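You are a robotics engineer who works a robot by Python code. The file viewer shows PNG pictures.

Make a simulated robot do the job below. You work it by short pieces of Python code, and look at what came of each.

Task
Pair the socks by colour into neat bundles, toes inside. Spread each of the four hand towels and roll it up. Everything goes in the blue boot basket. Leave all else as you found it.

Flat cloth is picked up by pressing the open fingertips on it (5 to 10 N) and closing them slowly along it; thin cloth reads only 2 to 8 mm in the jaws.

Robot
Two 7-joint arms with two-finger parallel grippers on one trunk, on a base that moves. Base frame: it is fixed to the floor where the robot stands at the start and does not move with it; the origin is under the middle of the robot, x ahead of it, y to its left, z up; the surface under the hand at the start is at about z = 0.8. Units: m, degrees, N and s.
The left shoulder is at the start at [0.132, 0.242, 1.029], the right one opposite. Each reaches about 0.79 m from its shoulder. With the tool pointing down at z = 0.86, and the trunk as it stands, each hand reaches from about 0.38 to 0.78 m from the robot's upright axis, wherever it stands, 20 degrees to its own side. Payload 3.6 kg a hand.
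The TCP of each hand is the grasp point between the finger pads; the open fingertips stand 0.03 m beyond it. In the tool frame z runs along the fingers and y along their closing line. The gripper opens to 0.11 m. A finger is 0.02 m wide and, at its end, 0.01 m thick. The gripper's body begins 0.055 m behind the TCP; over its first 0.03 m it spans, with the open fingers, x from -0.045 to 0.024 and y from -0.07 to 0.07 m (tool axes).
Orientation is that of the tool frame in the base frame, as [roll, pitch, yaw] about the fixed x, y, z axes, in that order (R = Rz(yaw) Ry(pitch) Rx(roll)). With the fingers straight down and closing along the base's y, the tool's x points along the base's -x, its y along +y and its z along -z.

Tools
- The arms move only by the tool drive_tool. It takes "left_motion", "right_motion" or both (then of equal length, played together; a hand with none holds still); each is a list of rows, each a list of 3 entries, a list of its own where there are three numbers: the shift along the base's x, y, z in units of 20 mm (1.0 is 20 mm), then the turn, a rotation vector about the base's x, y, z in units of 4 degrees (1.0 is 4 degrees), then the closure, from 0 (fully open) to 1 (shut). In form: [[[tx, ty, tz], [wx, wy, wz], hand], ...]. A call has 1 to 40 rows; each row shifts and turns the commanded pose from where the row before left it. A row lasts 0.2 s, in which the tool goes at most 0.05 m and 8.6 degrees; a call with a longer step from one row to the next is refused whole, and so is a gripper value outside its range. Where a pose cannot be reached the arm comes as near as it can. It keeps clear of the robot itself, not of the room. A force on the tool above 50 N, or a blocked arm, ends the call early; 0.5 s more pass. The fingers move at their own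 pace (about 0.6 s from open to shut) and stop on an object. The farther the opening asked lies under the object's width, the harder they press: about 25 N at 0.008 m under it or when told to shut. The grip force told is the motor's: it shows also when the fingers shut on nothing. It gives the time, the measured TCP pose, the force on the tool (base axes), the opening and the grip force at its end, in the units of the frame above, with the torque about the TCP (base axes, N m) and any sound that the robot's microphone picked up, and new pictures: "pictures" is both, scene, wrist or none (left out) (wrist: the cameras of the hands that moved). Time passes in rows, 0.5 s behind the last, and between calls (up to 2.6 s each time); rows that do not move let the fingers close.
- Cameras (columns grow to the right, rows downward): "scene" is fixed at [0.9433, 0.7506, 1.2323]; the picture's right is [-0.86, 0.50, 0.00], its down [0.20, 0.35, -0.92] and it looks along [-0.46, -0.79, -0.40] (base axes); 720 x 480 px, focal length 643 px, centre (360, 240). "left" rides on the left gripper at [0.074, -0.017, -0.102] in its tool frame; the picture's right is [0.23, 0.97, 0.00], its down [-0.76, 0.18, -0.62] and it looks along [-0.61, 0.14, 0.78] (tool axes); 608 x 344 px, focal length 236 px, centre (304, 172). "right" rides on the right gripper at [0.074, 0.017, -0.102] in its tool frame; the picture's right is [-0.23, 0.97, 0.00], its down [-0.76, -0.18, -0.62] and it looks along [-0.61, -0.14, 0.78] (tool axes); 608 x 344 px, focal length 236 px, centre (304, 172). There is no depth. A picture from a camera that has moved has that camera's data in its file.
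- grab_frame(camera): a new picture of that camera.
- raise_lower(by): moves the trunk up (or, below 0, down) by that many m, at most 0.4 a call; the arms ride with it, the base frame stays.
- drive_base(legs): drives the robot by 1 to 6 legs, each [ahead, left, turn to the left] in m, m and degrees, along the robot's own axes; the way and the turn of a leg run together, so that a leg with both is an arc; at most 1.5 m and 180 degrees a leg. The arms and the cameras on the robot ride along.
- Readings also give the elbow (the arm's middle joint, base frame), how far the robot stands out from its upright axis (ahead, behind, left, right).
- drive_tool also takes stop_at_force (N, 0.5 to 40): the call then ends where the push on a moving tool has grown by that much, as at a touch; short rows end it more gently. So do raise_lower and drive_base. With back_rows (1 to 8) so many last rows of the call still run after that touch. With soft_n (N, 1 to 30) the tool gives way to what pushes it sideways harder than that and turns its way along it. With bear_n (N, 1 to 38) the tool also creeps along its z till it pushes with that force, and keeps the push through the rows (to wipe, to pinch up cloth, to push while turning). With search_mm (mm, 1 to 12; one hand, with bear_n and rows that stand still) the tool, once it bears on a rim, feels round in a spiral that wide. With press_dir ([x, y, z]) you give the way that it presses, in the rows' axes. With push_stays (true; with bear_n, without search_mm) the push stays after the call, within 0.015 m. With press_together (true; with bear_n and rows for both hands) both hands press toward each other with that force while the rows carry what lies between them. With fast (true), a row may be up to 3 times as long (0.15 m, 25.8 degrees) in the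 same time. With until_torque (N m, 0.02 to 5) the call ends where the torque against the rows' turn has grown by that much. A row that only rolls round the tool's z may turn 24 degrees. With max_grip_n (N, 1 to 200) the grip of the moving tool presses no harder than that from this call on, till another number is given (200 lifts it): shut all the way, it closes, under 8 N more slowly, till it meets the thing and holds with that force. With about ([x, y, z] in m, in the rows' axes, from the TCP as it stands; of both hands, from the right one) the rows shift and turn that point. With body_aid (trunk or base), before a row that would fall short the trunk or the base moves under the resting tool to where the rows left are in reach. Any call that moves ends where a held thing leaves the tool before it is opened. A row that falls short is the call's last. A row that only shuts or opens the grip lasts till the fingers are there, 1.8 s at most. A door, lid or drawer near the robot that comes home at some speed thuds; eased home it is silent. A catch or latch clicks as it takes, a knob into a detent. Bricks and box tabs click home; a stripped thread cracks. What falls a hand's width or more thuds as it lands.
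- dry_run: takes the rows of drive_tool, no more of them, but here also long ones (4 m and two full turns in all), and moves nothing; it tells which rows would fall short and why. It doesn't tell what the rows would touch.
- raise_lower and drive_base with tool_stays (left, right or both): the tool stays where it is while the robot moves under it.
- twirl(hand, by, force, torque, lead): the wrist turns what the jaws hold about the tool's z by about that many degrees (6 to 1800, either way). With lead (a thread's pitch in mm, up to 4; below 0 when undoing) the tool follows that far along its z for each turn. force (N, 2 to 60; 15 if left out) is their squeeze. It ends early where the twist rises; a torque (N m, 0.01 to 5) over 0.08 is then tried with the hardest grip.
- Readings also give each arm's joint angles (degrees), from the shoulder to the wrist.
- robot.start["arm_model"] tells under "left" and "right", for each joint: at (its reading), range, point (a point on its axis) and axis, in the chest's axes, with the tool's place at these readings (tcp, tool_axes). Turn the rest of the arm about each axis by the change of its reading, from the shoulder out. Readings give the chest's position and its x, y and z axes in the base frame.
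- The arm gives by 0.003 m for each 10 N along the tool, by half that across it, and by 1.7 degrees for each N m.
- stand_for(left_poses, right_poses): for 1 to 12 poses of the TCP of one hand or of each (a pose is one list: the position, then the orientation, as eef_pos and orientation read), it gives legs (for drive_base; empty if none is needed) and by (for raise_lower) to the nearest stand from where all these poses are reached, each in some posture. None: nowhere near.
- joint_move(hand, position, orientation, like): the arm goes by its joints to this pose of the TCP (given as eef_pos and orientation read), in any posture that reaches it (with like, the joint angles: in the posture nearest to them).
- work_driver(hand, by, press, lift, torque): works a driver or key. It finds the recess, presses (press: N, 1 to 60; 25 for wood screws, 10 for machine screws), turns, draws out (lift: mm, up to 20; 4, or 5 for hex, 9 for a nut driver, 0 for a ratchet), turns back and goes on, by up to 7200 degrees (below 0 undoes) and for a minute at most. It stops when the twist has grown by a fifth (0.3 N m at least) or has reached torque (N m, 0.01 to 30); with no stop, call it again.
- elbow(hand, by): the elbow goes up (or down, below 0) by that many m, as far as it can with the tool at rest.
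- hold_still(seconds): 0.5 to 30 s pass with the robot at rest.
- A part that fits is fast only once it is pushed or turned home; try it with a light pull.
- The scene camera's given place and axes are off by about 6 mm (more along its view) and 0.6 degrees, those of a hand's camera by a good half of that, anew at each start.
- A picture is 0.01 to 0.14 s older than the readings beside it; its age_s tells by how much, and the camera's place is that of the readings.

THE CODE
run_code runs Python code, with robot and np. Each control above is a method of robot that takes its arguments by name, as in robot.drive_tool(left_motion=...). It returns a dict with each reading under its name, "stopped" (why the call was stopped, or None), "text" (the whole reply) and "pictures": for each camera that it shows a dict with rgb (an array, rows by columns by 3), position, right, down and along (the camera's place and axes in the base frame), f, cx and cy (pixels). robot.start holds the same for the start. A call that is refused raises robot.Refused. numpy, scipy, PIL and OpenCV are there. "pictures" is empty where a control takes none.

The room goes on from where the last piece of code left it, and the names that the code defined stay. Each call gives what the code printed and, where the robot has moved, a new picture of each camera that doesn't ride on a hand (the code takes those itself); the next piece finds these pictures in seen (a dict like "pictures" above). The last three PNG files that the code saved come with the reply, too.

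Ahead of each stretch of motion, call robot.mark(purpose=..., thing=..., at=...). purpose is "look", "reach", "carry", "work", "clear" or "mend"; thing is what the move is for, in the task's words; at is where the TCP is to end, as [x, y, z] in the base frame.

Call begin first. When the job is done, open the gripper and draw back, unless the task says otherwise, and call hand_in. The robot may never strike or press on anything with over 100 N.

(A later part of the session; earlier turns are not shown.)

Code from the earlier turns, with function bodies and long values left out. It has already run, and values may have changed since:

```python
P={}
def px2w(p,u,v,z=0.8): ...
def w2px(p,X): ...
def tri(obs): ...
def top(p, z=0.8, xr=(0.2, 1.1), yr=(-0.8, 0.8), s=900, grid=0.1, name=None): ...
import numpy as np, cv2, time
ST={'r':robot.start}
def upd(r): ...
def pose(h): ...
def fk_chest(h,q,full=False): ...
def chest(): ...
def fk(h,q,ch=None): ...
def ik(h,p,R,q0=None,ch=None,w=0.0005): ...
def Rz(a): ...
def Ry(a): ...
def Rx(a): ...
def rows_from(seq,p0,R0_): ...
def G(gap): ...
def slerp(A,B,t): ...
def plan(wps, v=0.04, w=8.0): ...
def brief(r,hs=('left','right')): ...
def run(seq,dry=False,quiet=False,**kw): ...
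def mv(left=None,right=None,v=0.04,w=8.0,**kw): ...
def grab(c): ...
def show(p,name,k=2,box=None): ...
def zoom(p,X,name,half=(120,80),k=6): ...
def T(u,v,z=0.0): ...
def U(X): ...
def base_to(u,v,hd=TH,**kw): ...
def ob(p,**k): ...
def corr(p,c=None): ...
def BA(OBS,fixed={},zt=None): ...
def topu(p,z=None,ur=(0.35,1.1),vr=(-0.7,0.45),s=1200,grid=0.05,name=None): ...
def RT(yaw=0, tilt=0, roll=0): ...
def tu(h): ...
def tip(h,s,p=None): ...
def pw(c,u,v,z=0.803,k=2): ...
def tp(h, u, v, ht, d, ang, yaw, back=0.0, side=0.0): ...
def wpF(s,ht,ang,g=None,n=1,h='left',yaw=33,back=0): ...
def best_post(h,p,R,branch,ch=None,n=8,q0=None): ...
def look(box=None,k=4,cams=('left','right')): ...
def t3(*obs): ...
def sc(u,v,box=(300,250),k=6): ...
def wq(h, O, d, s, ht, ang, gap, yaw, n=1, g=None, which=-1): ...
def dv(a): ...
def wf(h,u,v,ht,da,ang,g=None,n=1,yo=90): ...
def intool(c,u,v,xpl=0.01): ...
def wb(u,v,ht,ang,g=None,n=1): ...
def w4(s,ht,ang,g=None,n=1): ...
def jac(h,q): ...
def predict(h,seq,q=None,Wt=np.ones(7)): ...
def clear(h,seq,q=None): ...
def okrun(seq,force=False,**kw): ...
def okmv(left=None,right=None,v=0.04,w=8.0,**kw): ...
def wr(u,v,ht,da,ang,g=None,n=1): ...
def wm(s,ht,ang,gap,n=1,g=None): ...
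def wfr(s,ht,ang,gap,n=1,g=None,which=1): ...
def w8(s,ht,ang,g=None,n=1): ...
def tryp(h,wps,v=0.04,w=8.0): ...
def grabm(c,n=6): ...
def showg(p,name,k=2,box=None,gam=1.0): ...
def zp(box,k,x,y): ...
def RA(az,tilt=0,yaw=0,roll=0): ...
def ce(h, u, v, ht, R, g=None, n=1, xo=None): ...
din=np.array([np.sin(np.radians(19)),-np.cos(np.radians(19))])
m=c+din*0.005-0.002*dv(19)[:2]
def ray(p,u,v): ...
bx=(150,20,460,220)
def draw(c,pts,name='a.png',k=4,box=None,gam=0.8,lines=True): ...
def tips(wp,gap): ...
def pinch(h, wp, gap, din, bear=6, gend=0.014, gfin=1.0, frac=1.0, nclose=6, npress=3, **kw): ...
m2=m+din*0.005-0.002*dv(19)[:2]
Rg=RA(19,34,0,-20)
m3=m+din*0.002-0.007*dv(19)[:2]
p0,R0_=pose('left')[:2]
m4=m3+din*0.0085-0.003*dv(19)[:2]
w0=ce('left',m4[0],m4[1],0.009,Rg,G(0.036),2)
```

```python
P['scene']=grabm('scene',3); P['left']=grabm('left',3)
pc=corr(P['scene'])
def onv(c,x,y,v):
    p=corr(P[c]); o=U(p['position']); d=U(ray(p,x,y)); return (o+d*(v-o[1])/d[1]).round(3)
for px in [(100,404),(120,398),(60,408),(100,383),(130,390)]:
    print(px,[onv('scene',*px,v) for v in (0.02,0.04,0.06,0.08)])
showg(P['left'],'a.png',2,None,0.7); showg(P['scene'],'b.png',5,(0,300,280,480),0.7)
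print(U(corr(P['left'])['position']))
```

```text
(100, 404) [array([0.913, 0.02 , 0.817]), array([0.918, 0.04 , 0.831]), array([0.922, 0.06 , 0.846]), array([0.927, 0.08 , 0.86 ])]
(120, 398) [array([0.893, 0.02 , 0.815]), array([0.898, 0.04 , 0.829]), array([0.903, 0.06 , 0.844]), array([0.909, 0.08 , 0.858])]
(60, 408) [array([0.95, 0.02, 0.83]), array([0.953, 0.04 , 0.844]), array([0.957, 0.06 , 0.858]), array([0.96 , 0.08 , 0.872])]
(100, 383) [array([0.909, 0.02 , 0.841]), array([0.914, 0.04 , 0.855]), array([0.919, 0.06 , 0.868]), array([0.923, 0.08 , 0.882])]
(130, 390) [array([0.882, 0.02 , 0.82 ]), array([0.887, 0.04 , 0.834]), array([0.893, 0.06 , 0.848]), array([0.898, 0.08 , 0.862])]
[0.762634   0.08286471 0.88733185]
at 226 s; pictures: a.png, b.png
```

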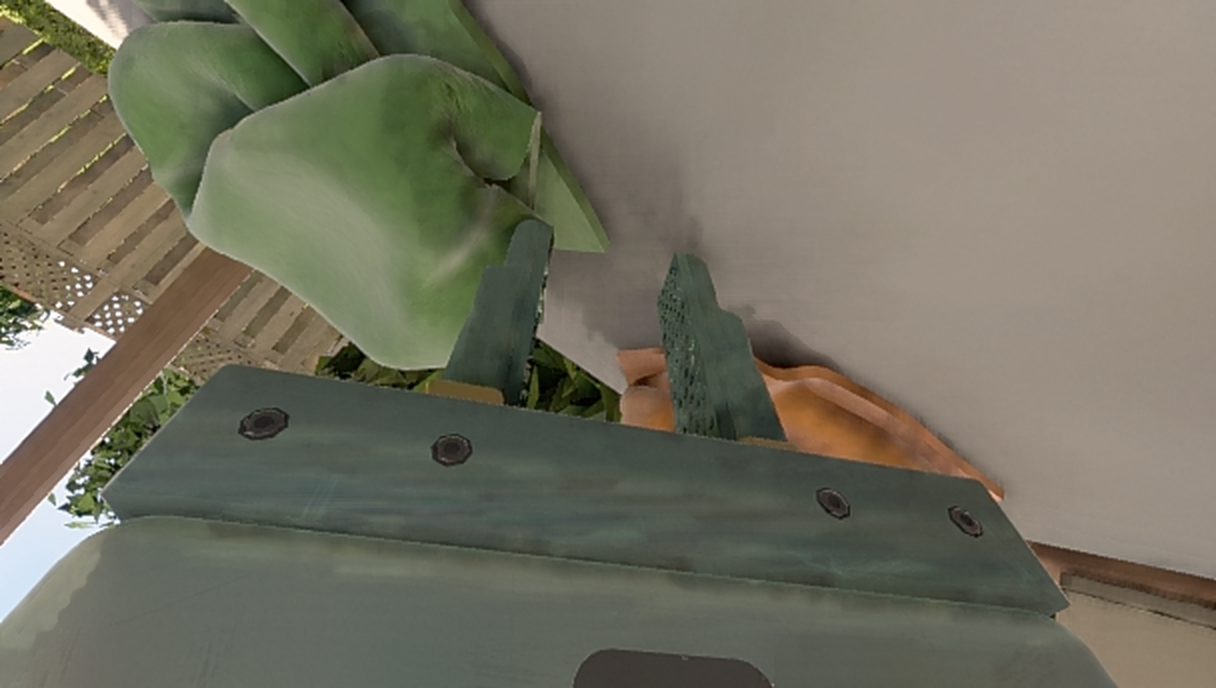

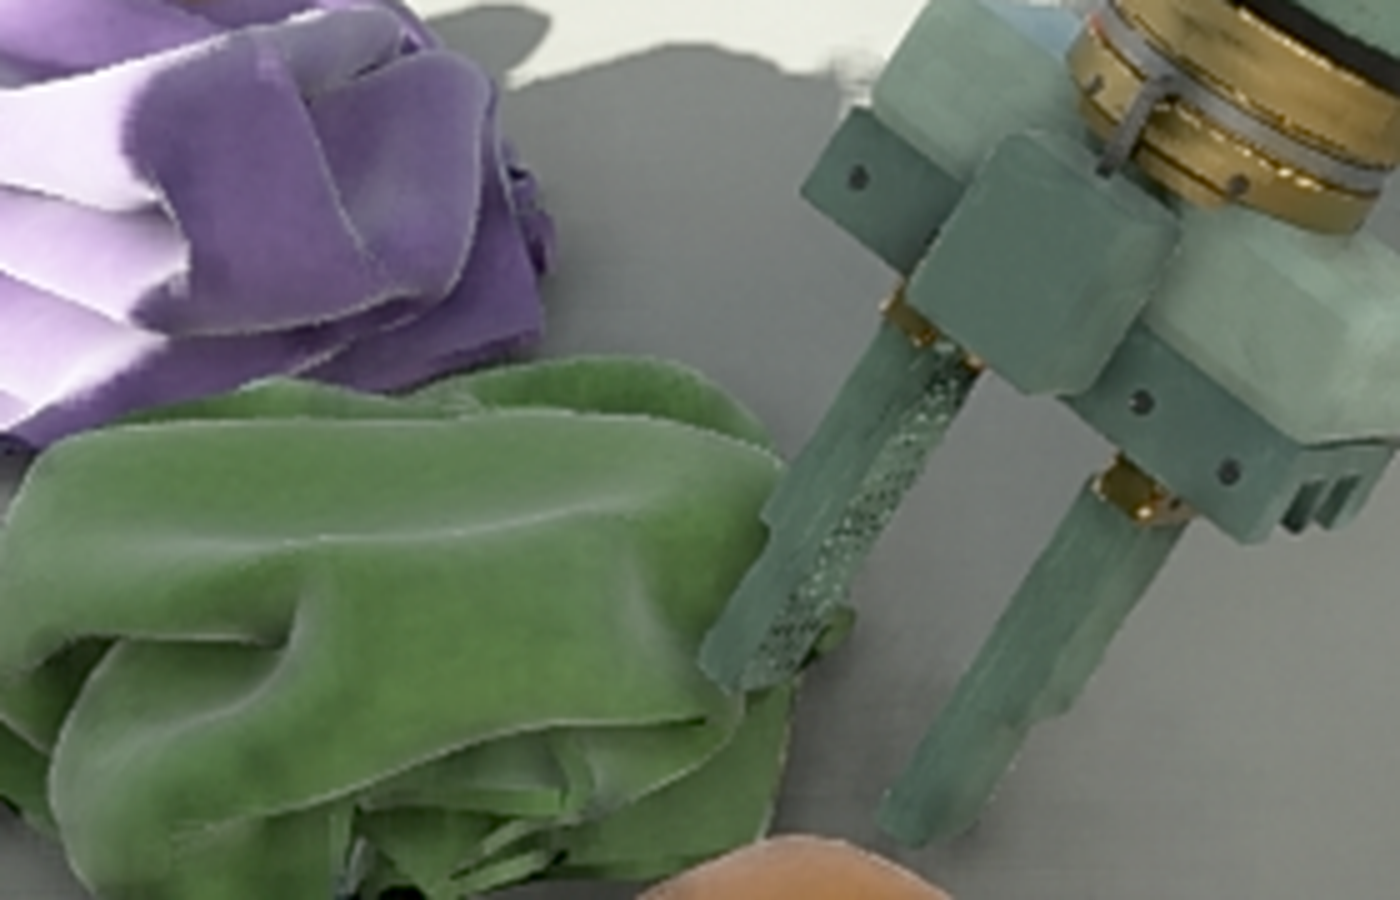

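```python
Rg=RA(-3,44,0,0)
W=[ce('left',0.86,0.10,0.065,RA(10,38,0,-12),G(0.06),2),ce('left',0.865,0.056,0.075,Rg,G(0.075),2),ce('left',0.897,0.054,0.030,Rg,G(0.075),3)]
robot.mark(purpose='reach',thing='green hand towel',at=list(map(float,W[-1][0])))
r=okmv(left=W,v=0.03)
P['left']=grabm('left',3); showg(P['left'],'a.png',2,None,0.7)
P['scene']=grabm('scene',3);showg(P['scene'],'b.png',5,(0,300,280,480),0.7)
```

```text
left clear {'table': np.float64(0.114), 'basket': np.float64(0.388), 'tray': np.float64(0.088)} elbow zmin 0.974
DRY 9 every row is in reach
t=228.6 stopped=None
 left: [0.8643, 0.1858, 0.8587] [-179.7, 44.1, -174.4] F=[0.1, -0.2, -0.8] gap=0.075 gf=0.0 q=[99.4, 6.0, -75.8, 48.9, 64.2, -70.7, 65.3]
 left joints allow a turn about the tool's z of: [240.0, -110.0]
at 229 s; pictures: scene, a.png, b.png
```

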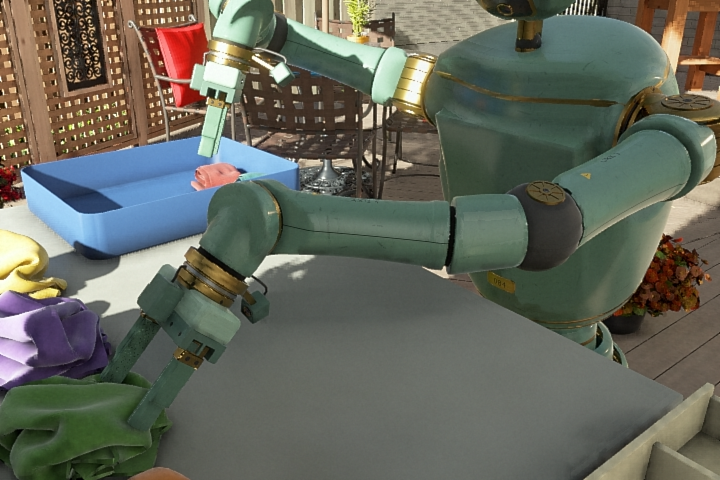

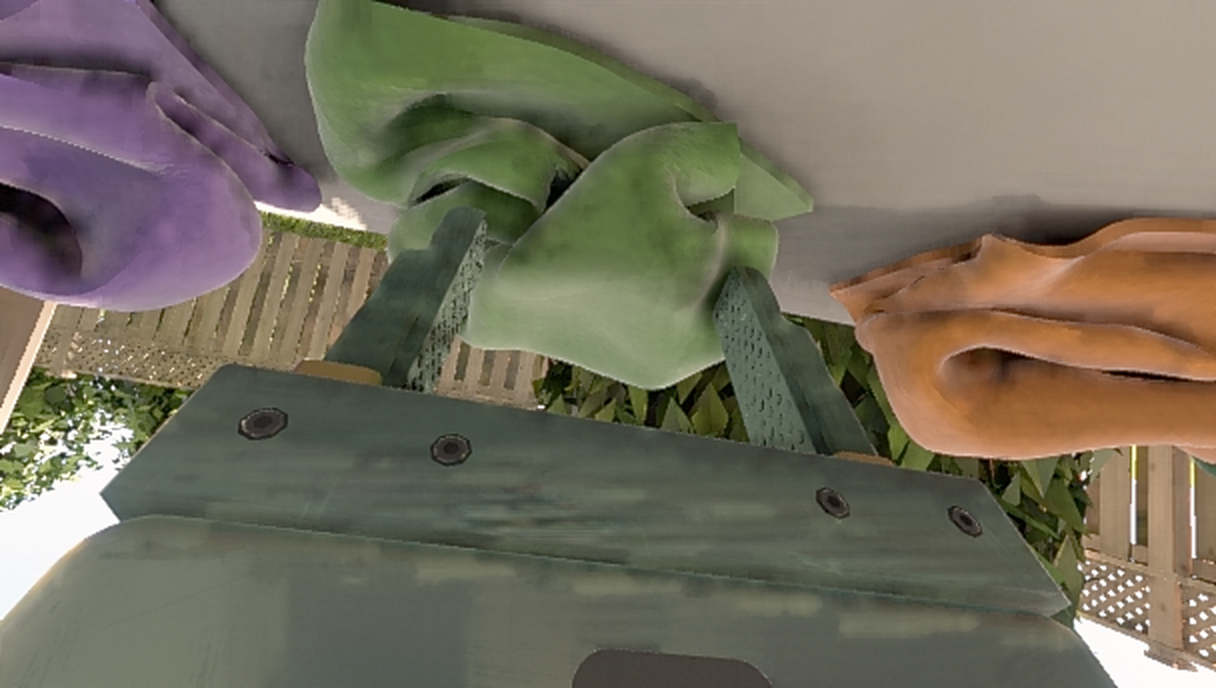

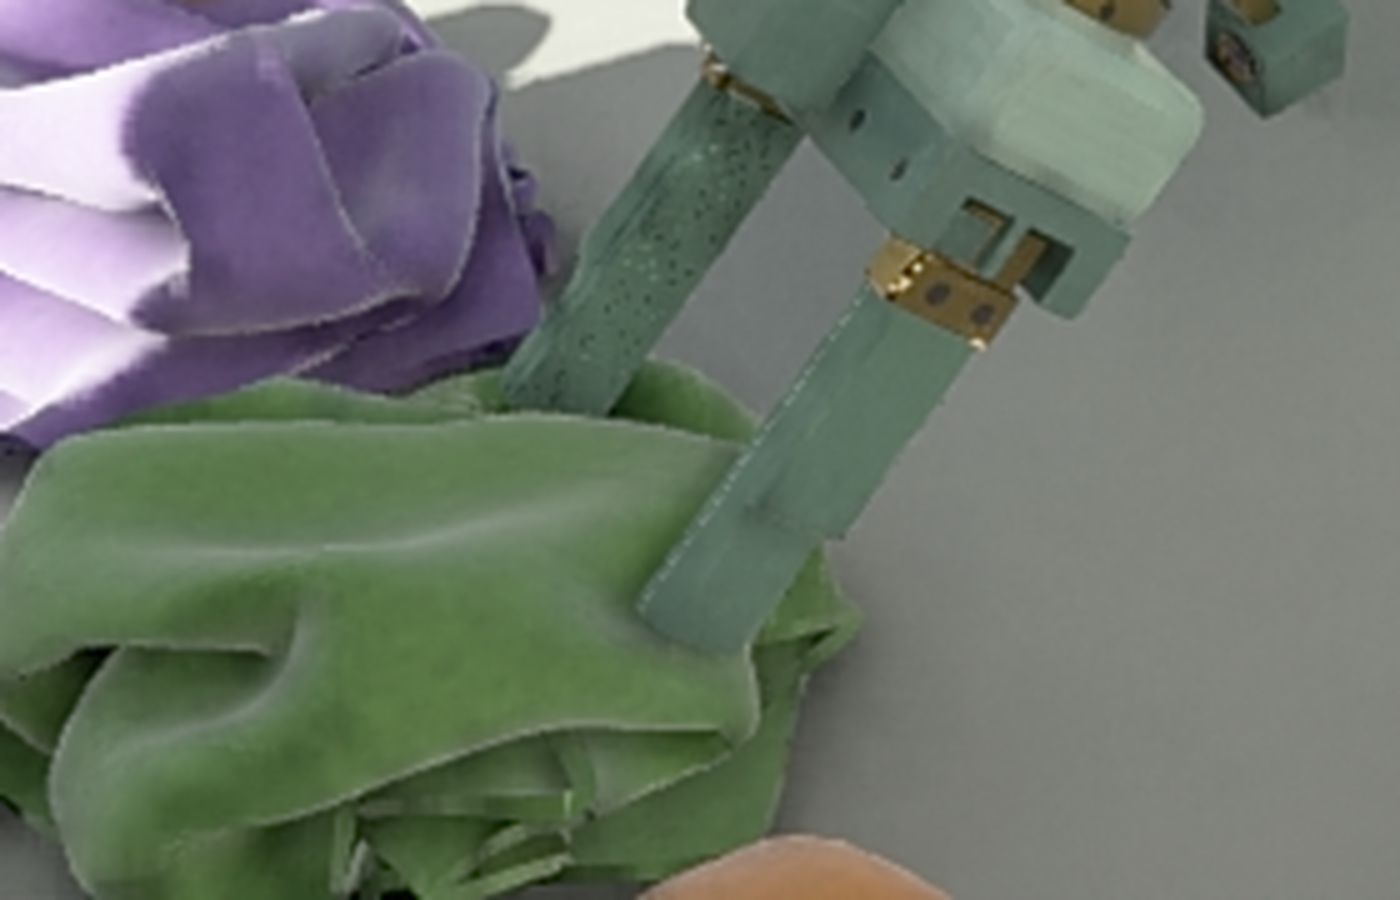

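```python
w1=ce('left',0.903,0.054,0.023,Rg,G(0.03),3)
robot.mark(purpose='reach',thing='green hand towel',at=list(map(float,w1[0])))
r=mv(left=[w1,(w1[0],w1[1],1.0,2)],v=0.03)
if r['left_finger_gap']>0.002:
    Lw=[(T(0.85,0.06,0.97),RA(-3,52),None,1),(T(0.74,0.08,1.12),RA(-8,66),None,1),(T(0.68,0.09,1.20),RA(-12,72),None,1)]
    Rw=[(T(0.62,-0.26,1.0),RT(-50,14,10),G(0.06),1),(T(0.62,-0.22,0.99),RT(-72,6,36),G(0.06),1),(T(0.62,-0.18,0.98),RT(-90,0,62),G(0.06),1)]
    robot.mark(purpose='carry',thing='green hand towel',at=list(map(float,Lw[-1][0])))
    r=okmv(left=Lw,right=Rw,v=0.04)
look((0,0,480,480),2)
```

```text
t=231.0 stopped=None
 left: [0.8706, 0.1865, 0.8519] [-179.9, 43.7, -173.9] F=[0.3, 0.1, -0.5] gap=0.0107 gf=23.7 q=[99.3, 3.7, -75.5, 44.0, 63.9, -68.9, 63.0]
 left joints allow a turn about the tool's z of: [240.0, -120.0]
left clear {'table': np.float64(0.131), 'basket': np.float64(0.394), 'tray': np.float64(0.129)} elbow zmin 0.991
right clear {'table': np.float64(0.138), 'basket': np.float64(0.063), 'tray': np.float64(0.635)} elbow zmin 0.998
DRY 14 every row is in reach
t=234.5 stopped=None
 left: [0.6594, 0.1918, 1.1991] [179.4, 72.4, 175.8] F=[0.1, -0.6, -1.8] gap=0.0105 gf=23.1 q=[123.9, 33.3, -62.8, 110.8, 82.2, -103.8, 92.3]
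 right: [0.6393, -0.0856, 0.9799] [179.7, -62.0, 98.8] F=[-0.6, -0.9, -1.4] gap=0.0609 gf=0.1 q=[95.1, 58.0, -64.5, 100.5, -67.7, 76.3, -76.4]
 left joints allow a turn about the tool's z of: [260.0, -80.0] | right joints allow a turn about the tool's z of: [260.0, -100.0]
at 235 s; pictures: scene, a.png, b.png, c.png
```

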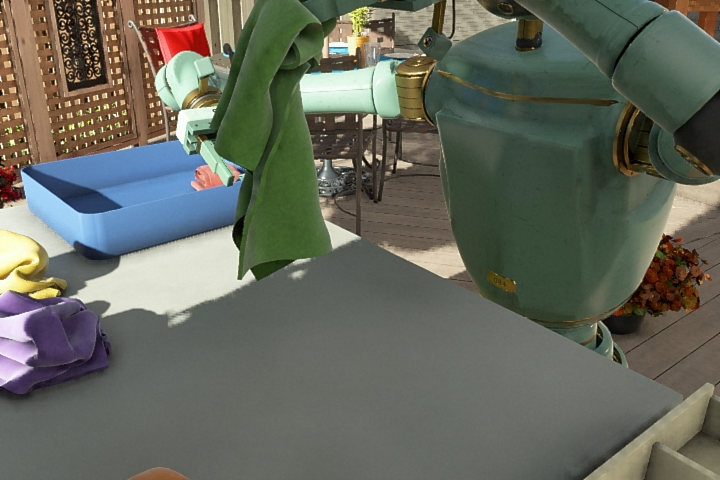

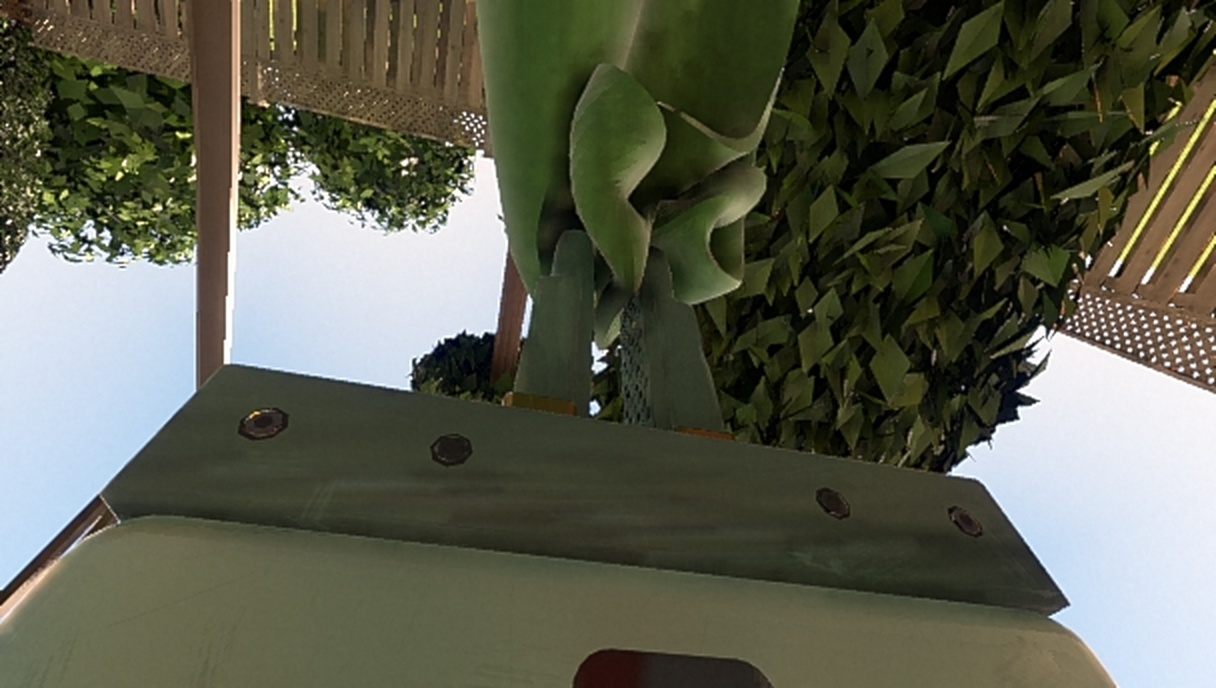

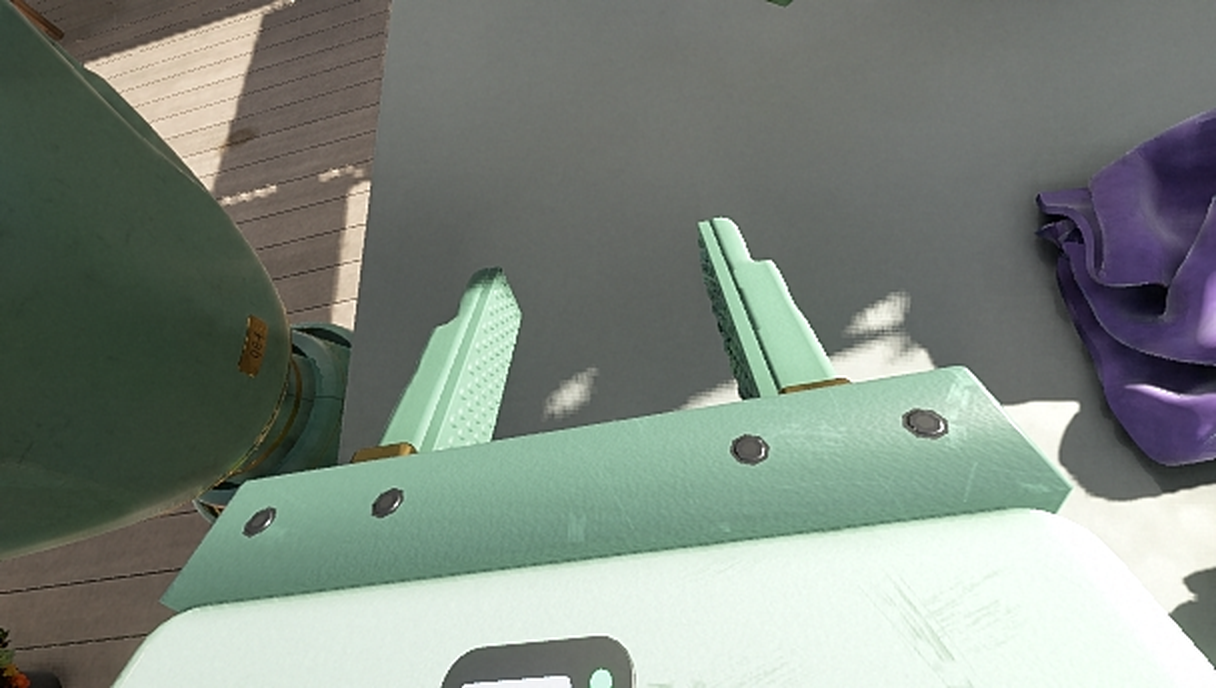

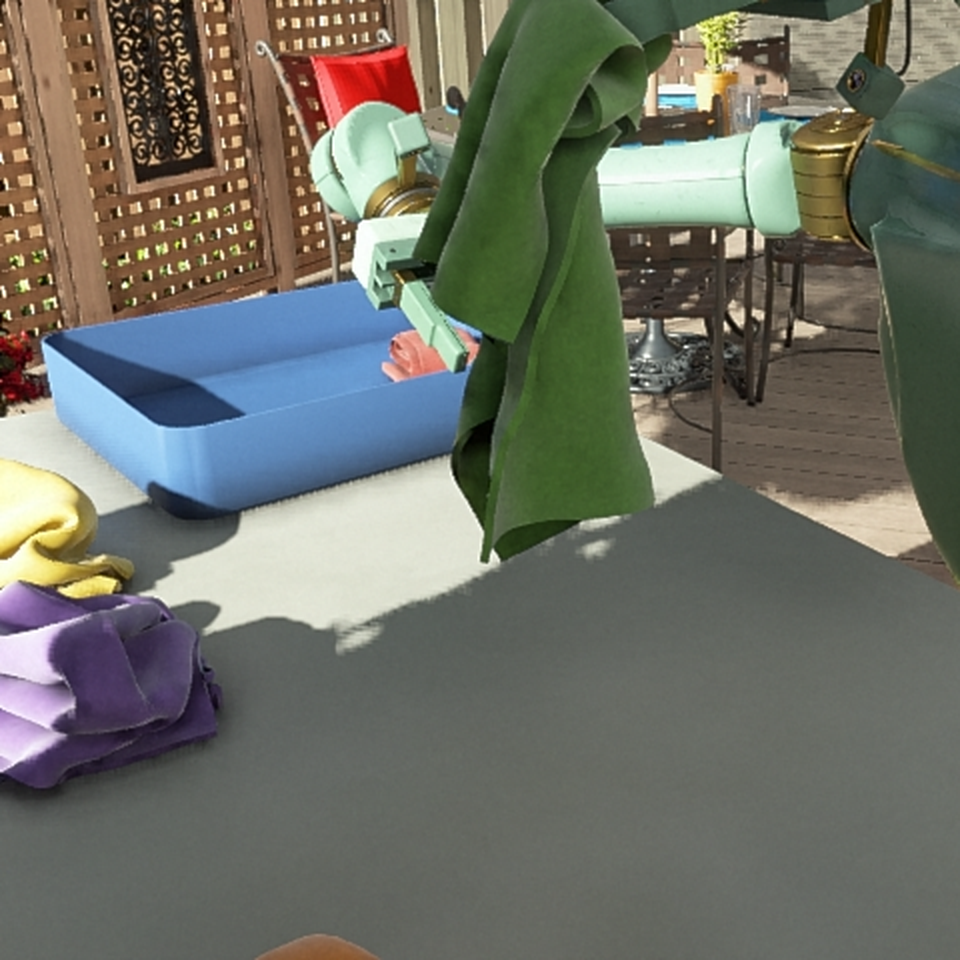

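```python
P['scene']=grabm('scene',4); P['right']=grabm('right',3)
print(t3(('right',785/2,5/2),('scene',500/2,559/2)), t3(('right',785/2,5/2),('scene',485/2,561/2)))
showg(P['scene'],'a.png',6,(190,140,350,300),0.7); showg(P['right'],'b.png',6,(320,0,460,60),0.7)
```

```text
(array([0.732 , 0.0287, 0.907 ]), np.float64(0.0039)) (array([0.7356, 0.0264, 0.907 ]), np.float64(0.008))
at 238 s; pictures: a.png, b.png
```

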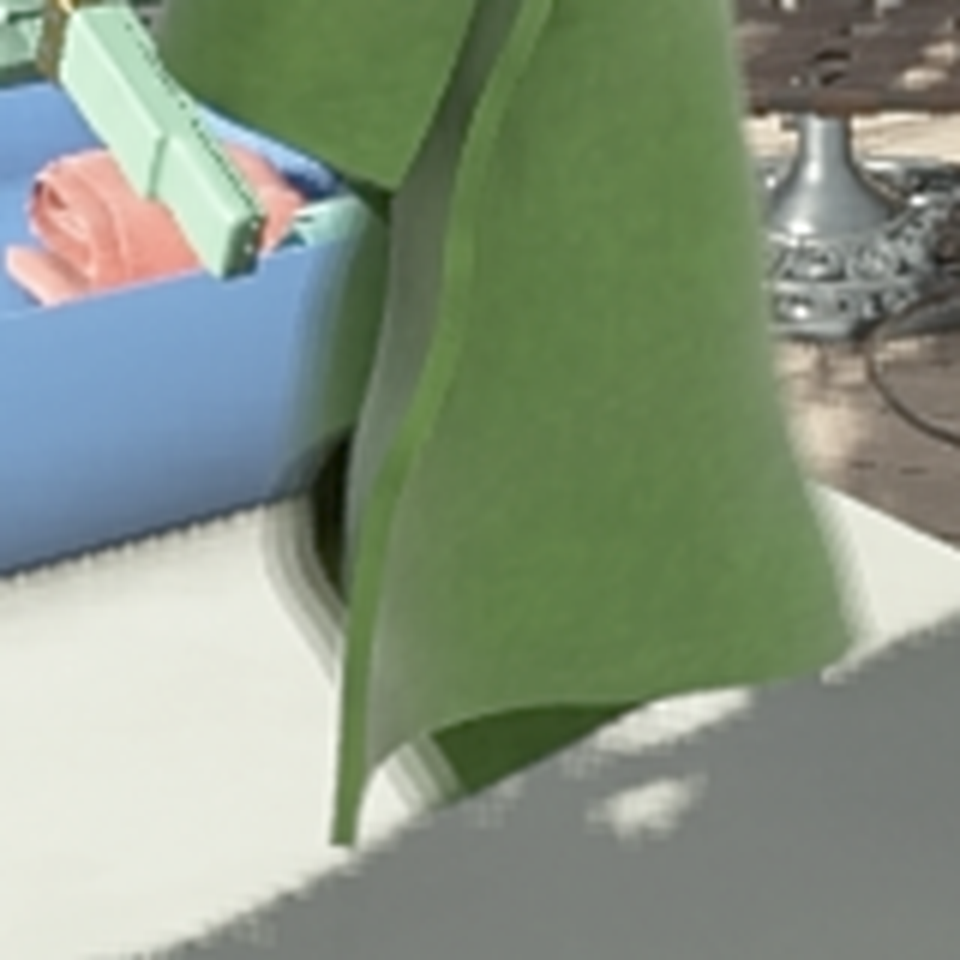

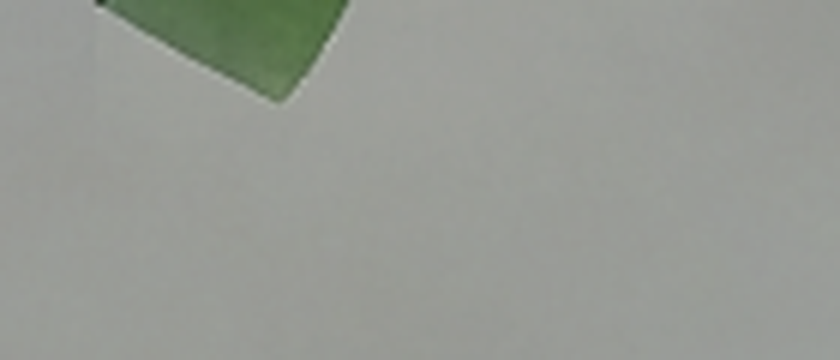

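```python
Lw=[(T(0.66,0.12,1.235),RA(-68,72),None,8)]
Rw=[(T(0.65,-0.12,0.965),RT(-90,0,78),G(0.06),8)]
robot.mark(purpose='reach',thing='green hand towel corner',at=list(map(float,T(0.66,0.03,0.95))))
r=okmv(left=Lw,right=Rw,v=0.04)
def look2(box=(120,0,400,340),k=3,cam='right',gam=0.7):
    for c in ['scene','left','right']: P[c]=grab(c)
    showg(P[cam],'a.png',2,None,gam); showg(P['scene'],'b.png',k,box,gam)
look2()
```

```text
left clear {'table': np.float64(0.194), 'basket': np.float64(0.584), 'tray': np.float64(0.138)} elbow zmin 1.064
right clear {'table': np.float64(0.088), 'basket': np.float64(0.013), 'tray': np.float64(0.635)} elbow zmin 0.948
DRY 8 every row is in reach
t=239.8 stopped=None
 left: [0.6345, 0.2171, 1.2357] [179.6, 71.9, 120.2] F=[-0.4, -1.1, -2.2] gap=0.009 gf=19.9 q=[111.3, 37.7, -38.5, 87.9, 131.8, -86.3, 15.2]
 right: [0.6614, -0.0214, 0.965] [179.1, -77.8, 99.5] F=[-0.6, -1.2, -2.1] gap=0.0609 gf=0.0 q=[85.4, 47.8, -61.0, 94.1, -56.7, 64.2, -83.0]
 left joints allow a turn about the tool's z of: [230.0, -180.0] | right joints allow a turn about the tool's z of: [310.0, -90.0]
at 240 s; pictures: scene, a.png, b.png
```

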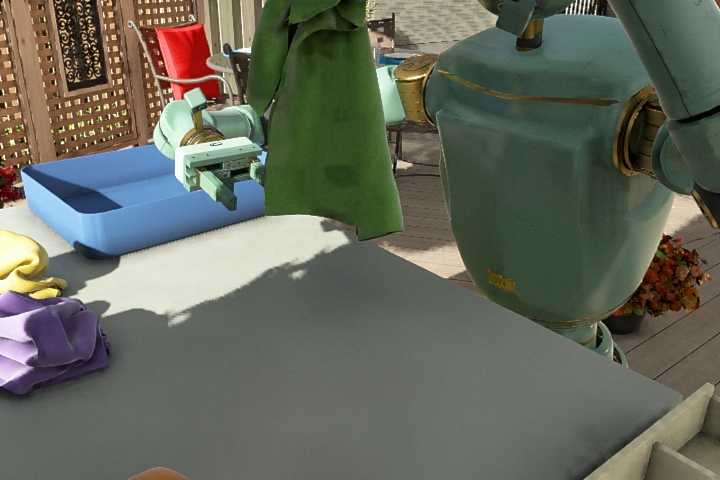

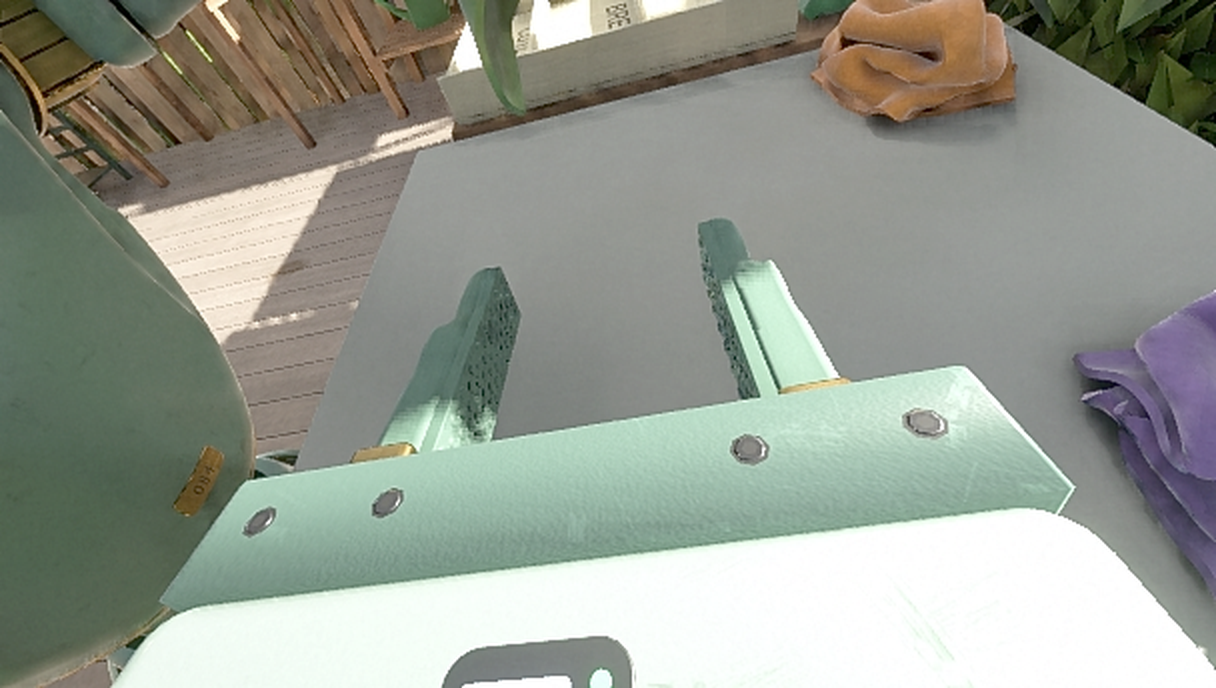

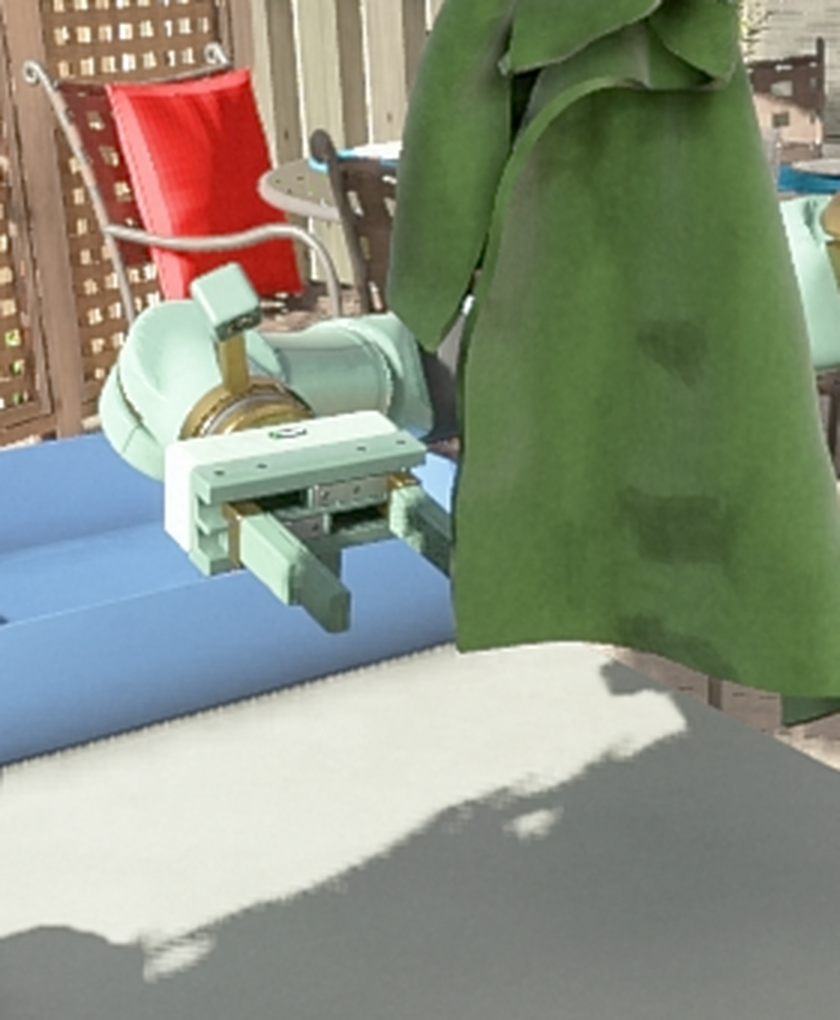

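```python
look2((180,0,460,300),3); print(P['scene'].get('age_s'), ST['r']['right_elbow'], U(ST['r']['right_elbow']))
```

```text
0.123 [0.4819, -0.4011, 0.9518] [ 0.41650307 -0.46865127  0.9518    ]
at 243 s; pictures: a.png, b.png
```

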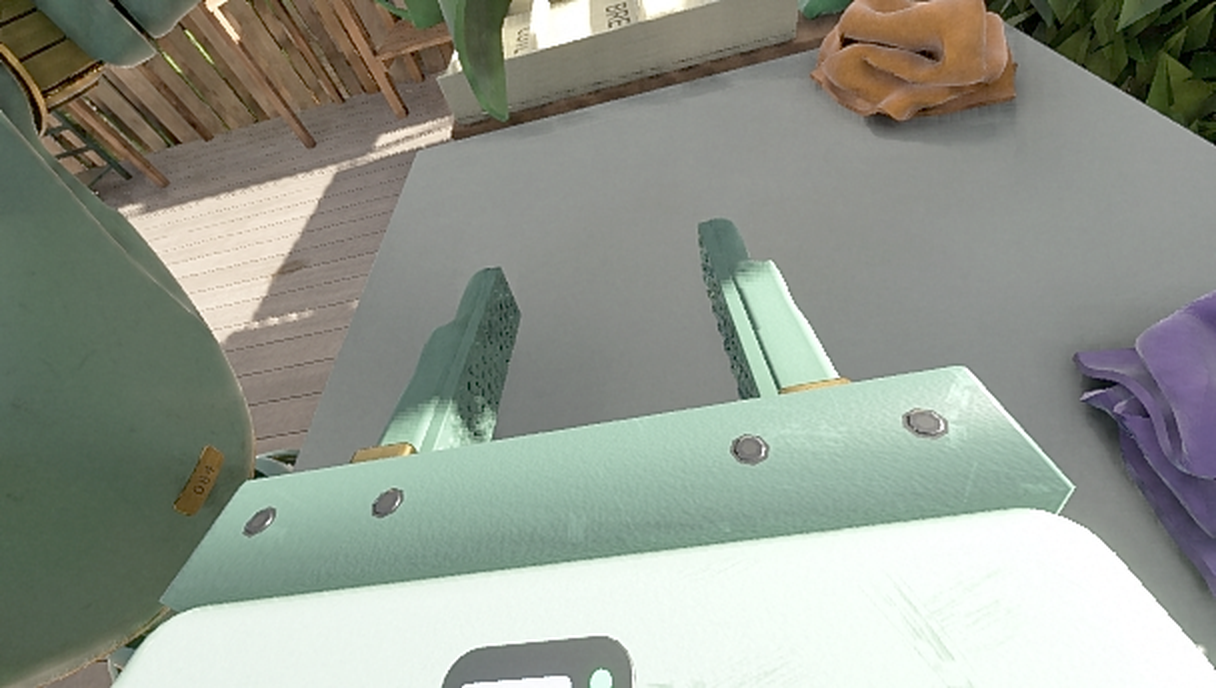

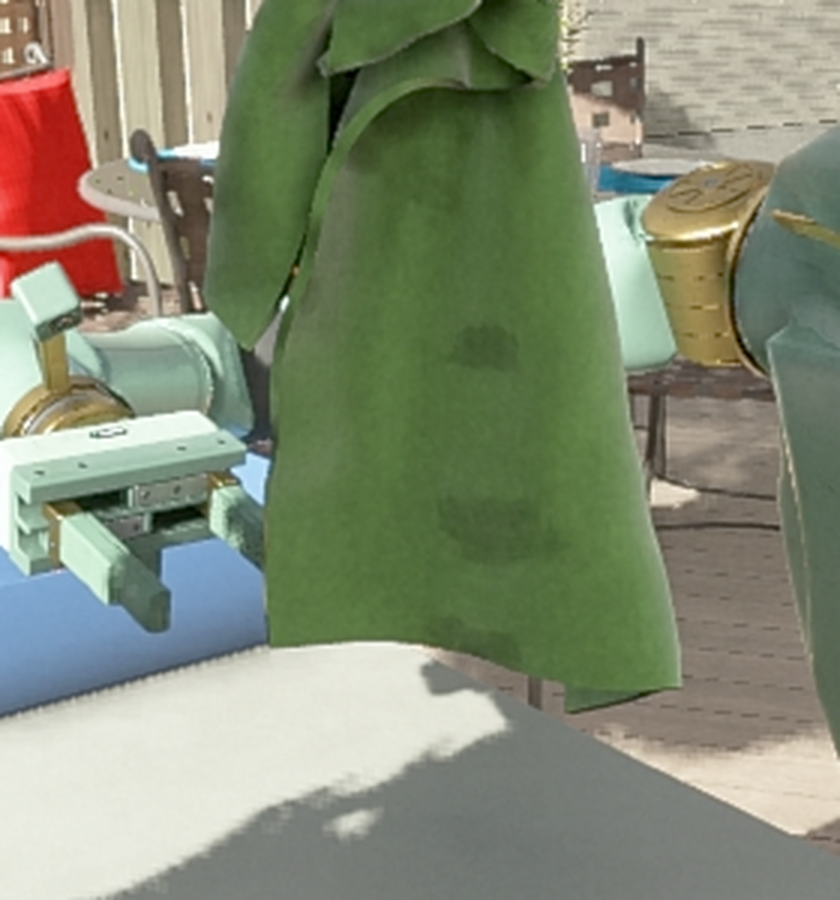

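```python
sb=(180,0,460,300)
print('A',t3(('right',503/2,120/2),('scene',*zp(sb,3,568,713))))
print('fold',t3(('right',425/2,25/2),('scene',*zp(sb,3,680,688))))
print('B?',t3(('right',425/2,25/2),('scene',*zp(sb,3,270,645))))
for v in (0.0,0.05,0.1,0.15): print(onv('scene',270,215,v))
showg(P['right'],'a.png',8,(170,0,290,80),0.7)
```

```text
A (array([0.5985, 0.0744, 0.9401]), np.float64(0.0038))
fold (array([0.5723, 0.1163, 0.9716]), np.float64(0.0176))
B? (array([ 0.6415, -0.0385,  0.9839]), np.float64(0.0442))
[0.689 0.    0.965]
[0.719 0.05  0.987]
[0.748 0.1   1.009]
[0.778 0.15  1.031]
at 243 s; pictures: a.png
```

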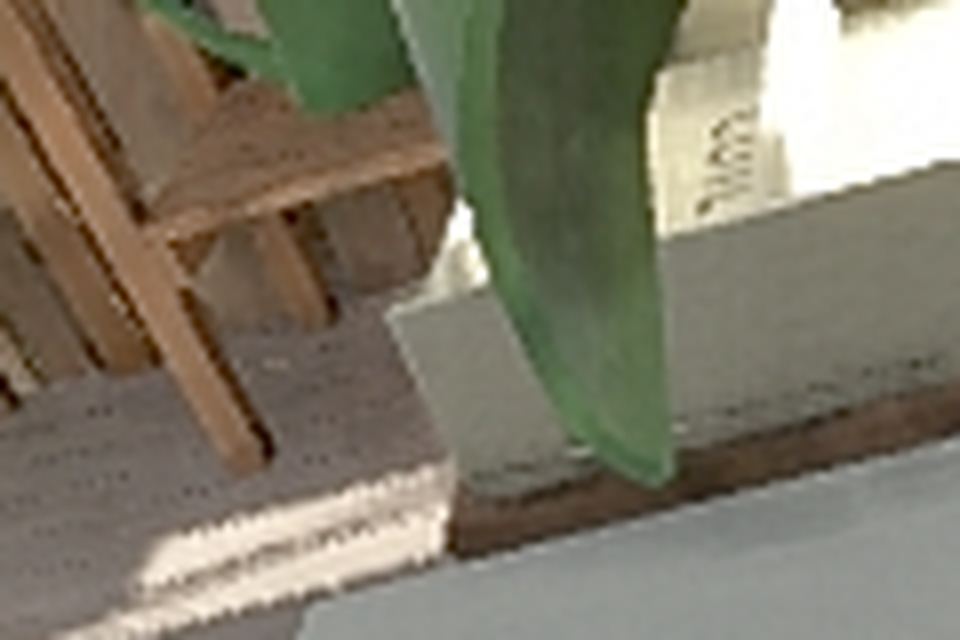

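```python
def ft(u,v,z,R,g=None,n=1): return (T(u,v,z)-0.03*R.apply([0,0,1]),R,g,n)
Ra=RT(-90,0,66)
W=[ft(0.597,0.01,0.99,Ra,G(0.05),3),ft(0.594,0.097,0.959,Ra,G(0.045),4)]
robot.mark(purpose='reach',thing='green hand towel corner',at=list(map(float,W[-1][0])))
r=okmv(right=W,v=0.035)
look2((180,0,460,300),3)
```

```text
right clear {'table': np.float64(0.103), 'basket': np.float64(0.028), 'tray': np.float64(0.464)} elbow zmin 0.963
DRY 8 every row is in reach
t=245.2 stopped=None
 right: [0.5767, 0.158, 0.9709] [-178.8, -66.1, 97.7] F=[-0.5, -0.9, -1.4] gap=0.0458 gf=0.1 q=[102.4, 26.9, -78.6, 102.9, -80.4, 42.7, -36.7]
 right joints allow a turn about the tool's z of: [310.0, -130.0]
at 245 s; pictures: scene, a.png, b.png
```

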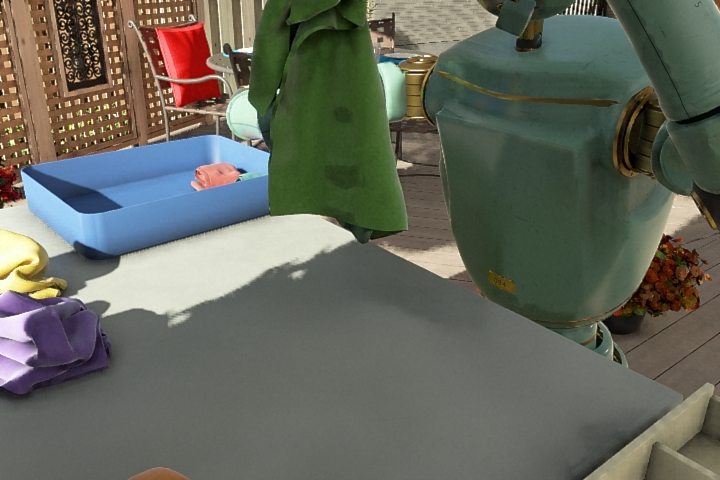

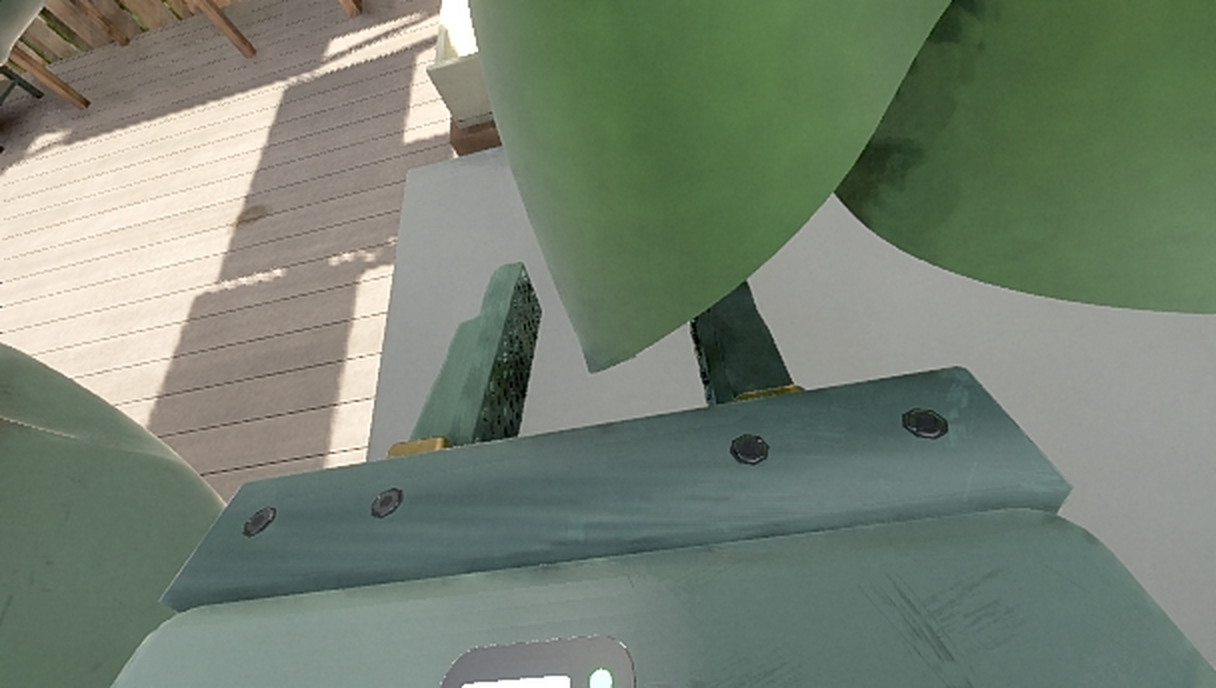

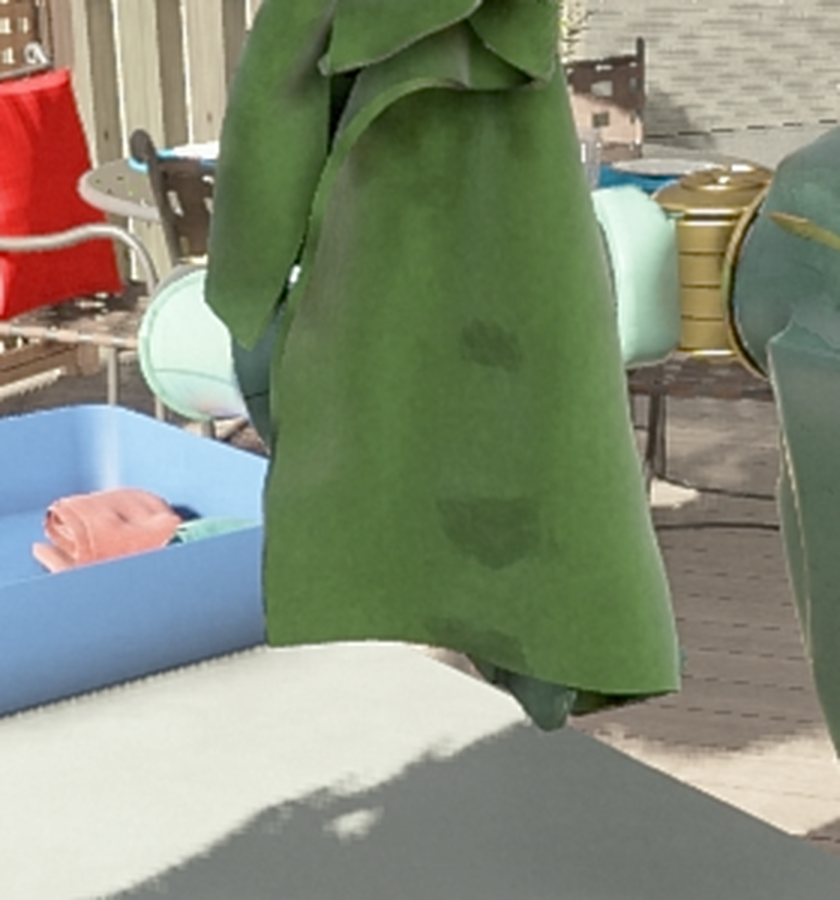

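```python
def intool(h,X):
    p,R=pose(h)[:2]; return R.inv().apply(T(*X)-p).round(4)
P['scene']=grabm('scene',3); P['right']=grabm('right',2)
X,res=t3(('right',593/2,372/2),('scene',*zp(sb,3,572,716))); print(X,res,intool('right',X))
showg(P['scene'],'b.png',10,(320,200,420,260),0.6); showg(P['right'],'a.png',2,None,0.7)
```

```text
[0.5898 0.0731 0.936 ] 0.0071 [-0.0307 -0.0037  0.017 ]
at 246 s; pictures: b.png, a.png
```

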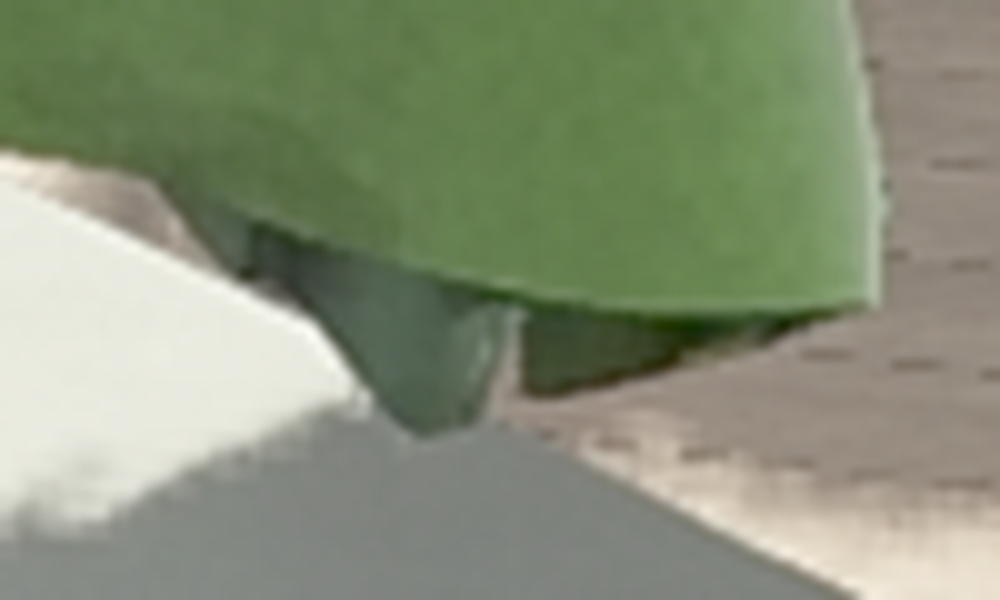

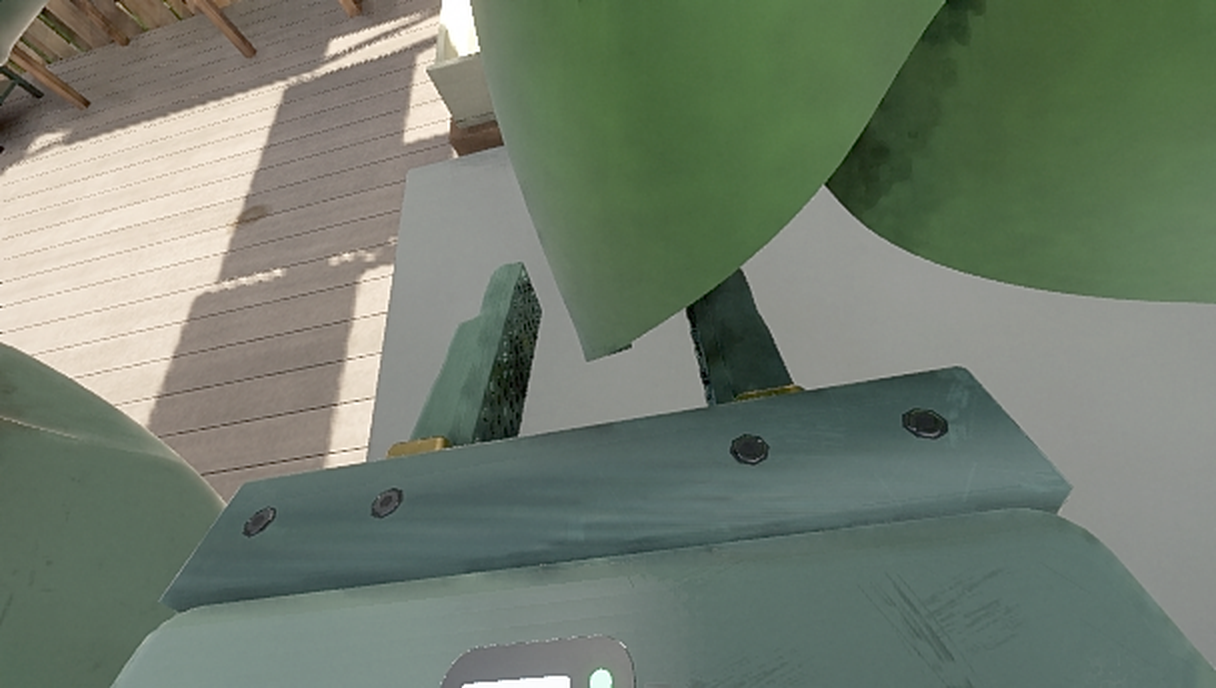

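```python
print(intool('right',t3(('right',632/2,347/2),('scene',372.2,239.5))[0]))
w=ft(0.594,0.104,0.951,Ra,G(0.02),3)
r=mv(right=[w,(w[0],w[1],1.0,2)],v=0.03)
look2((180,0,460,300),3)
```

```text
[-0.0252  0.0063  0.0236]
t=248.2 stopped=None
 right: [0.5761, 0.1646, 0.9631] [179.2, -65.9, 99.0] F=[-0.6, -0.9, -1.3] gap=0.0034 gf=25.0 q=[102.2, 26.0, -79.8, 102.9, -82.3, 41.0, -35.2]
 right joints allow a turn about the tool's z of: [320.0, -130.0]
at 248 s; pictures: scene, a.png, b.png
```

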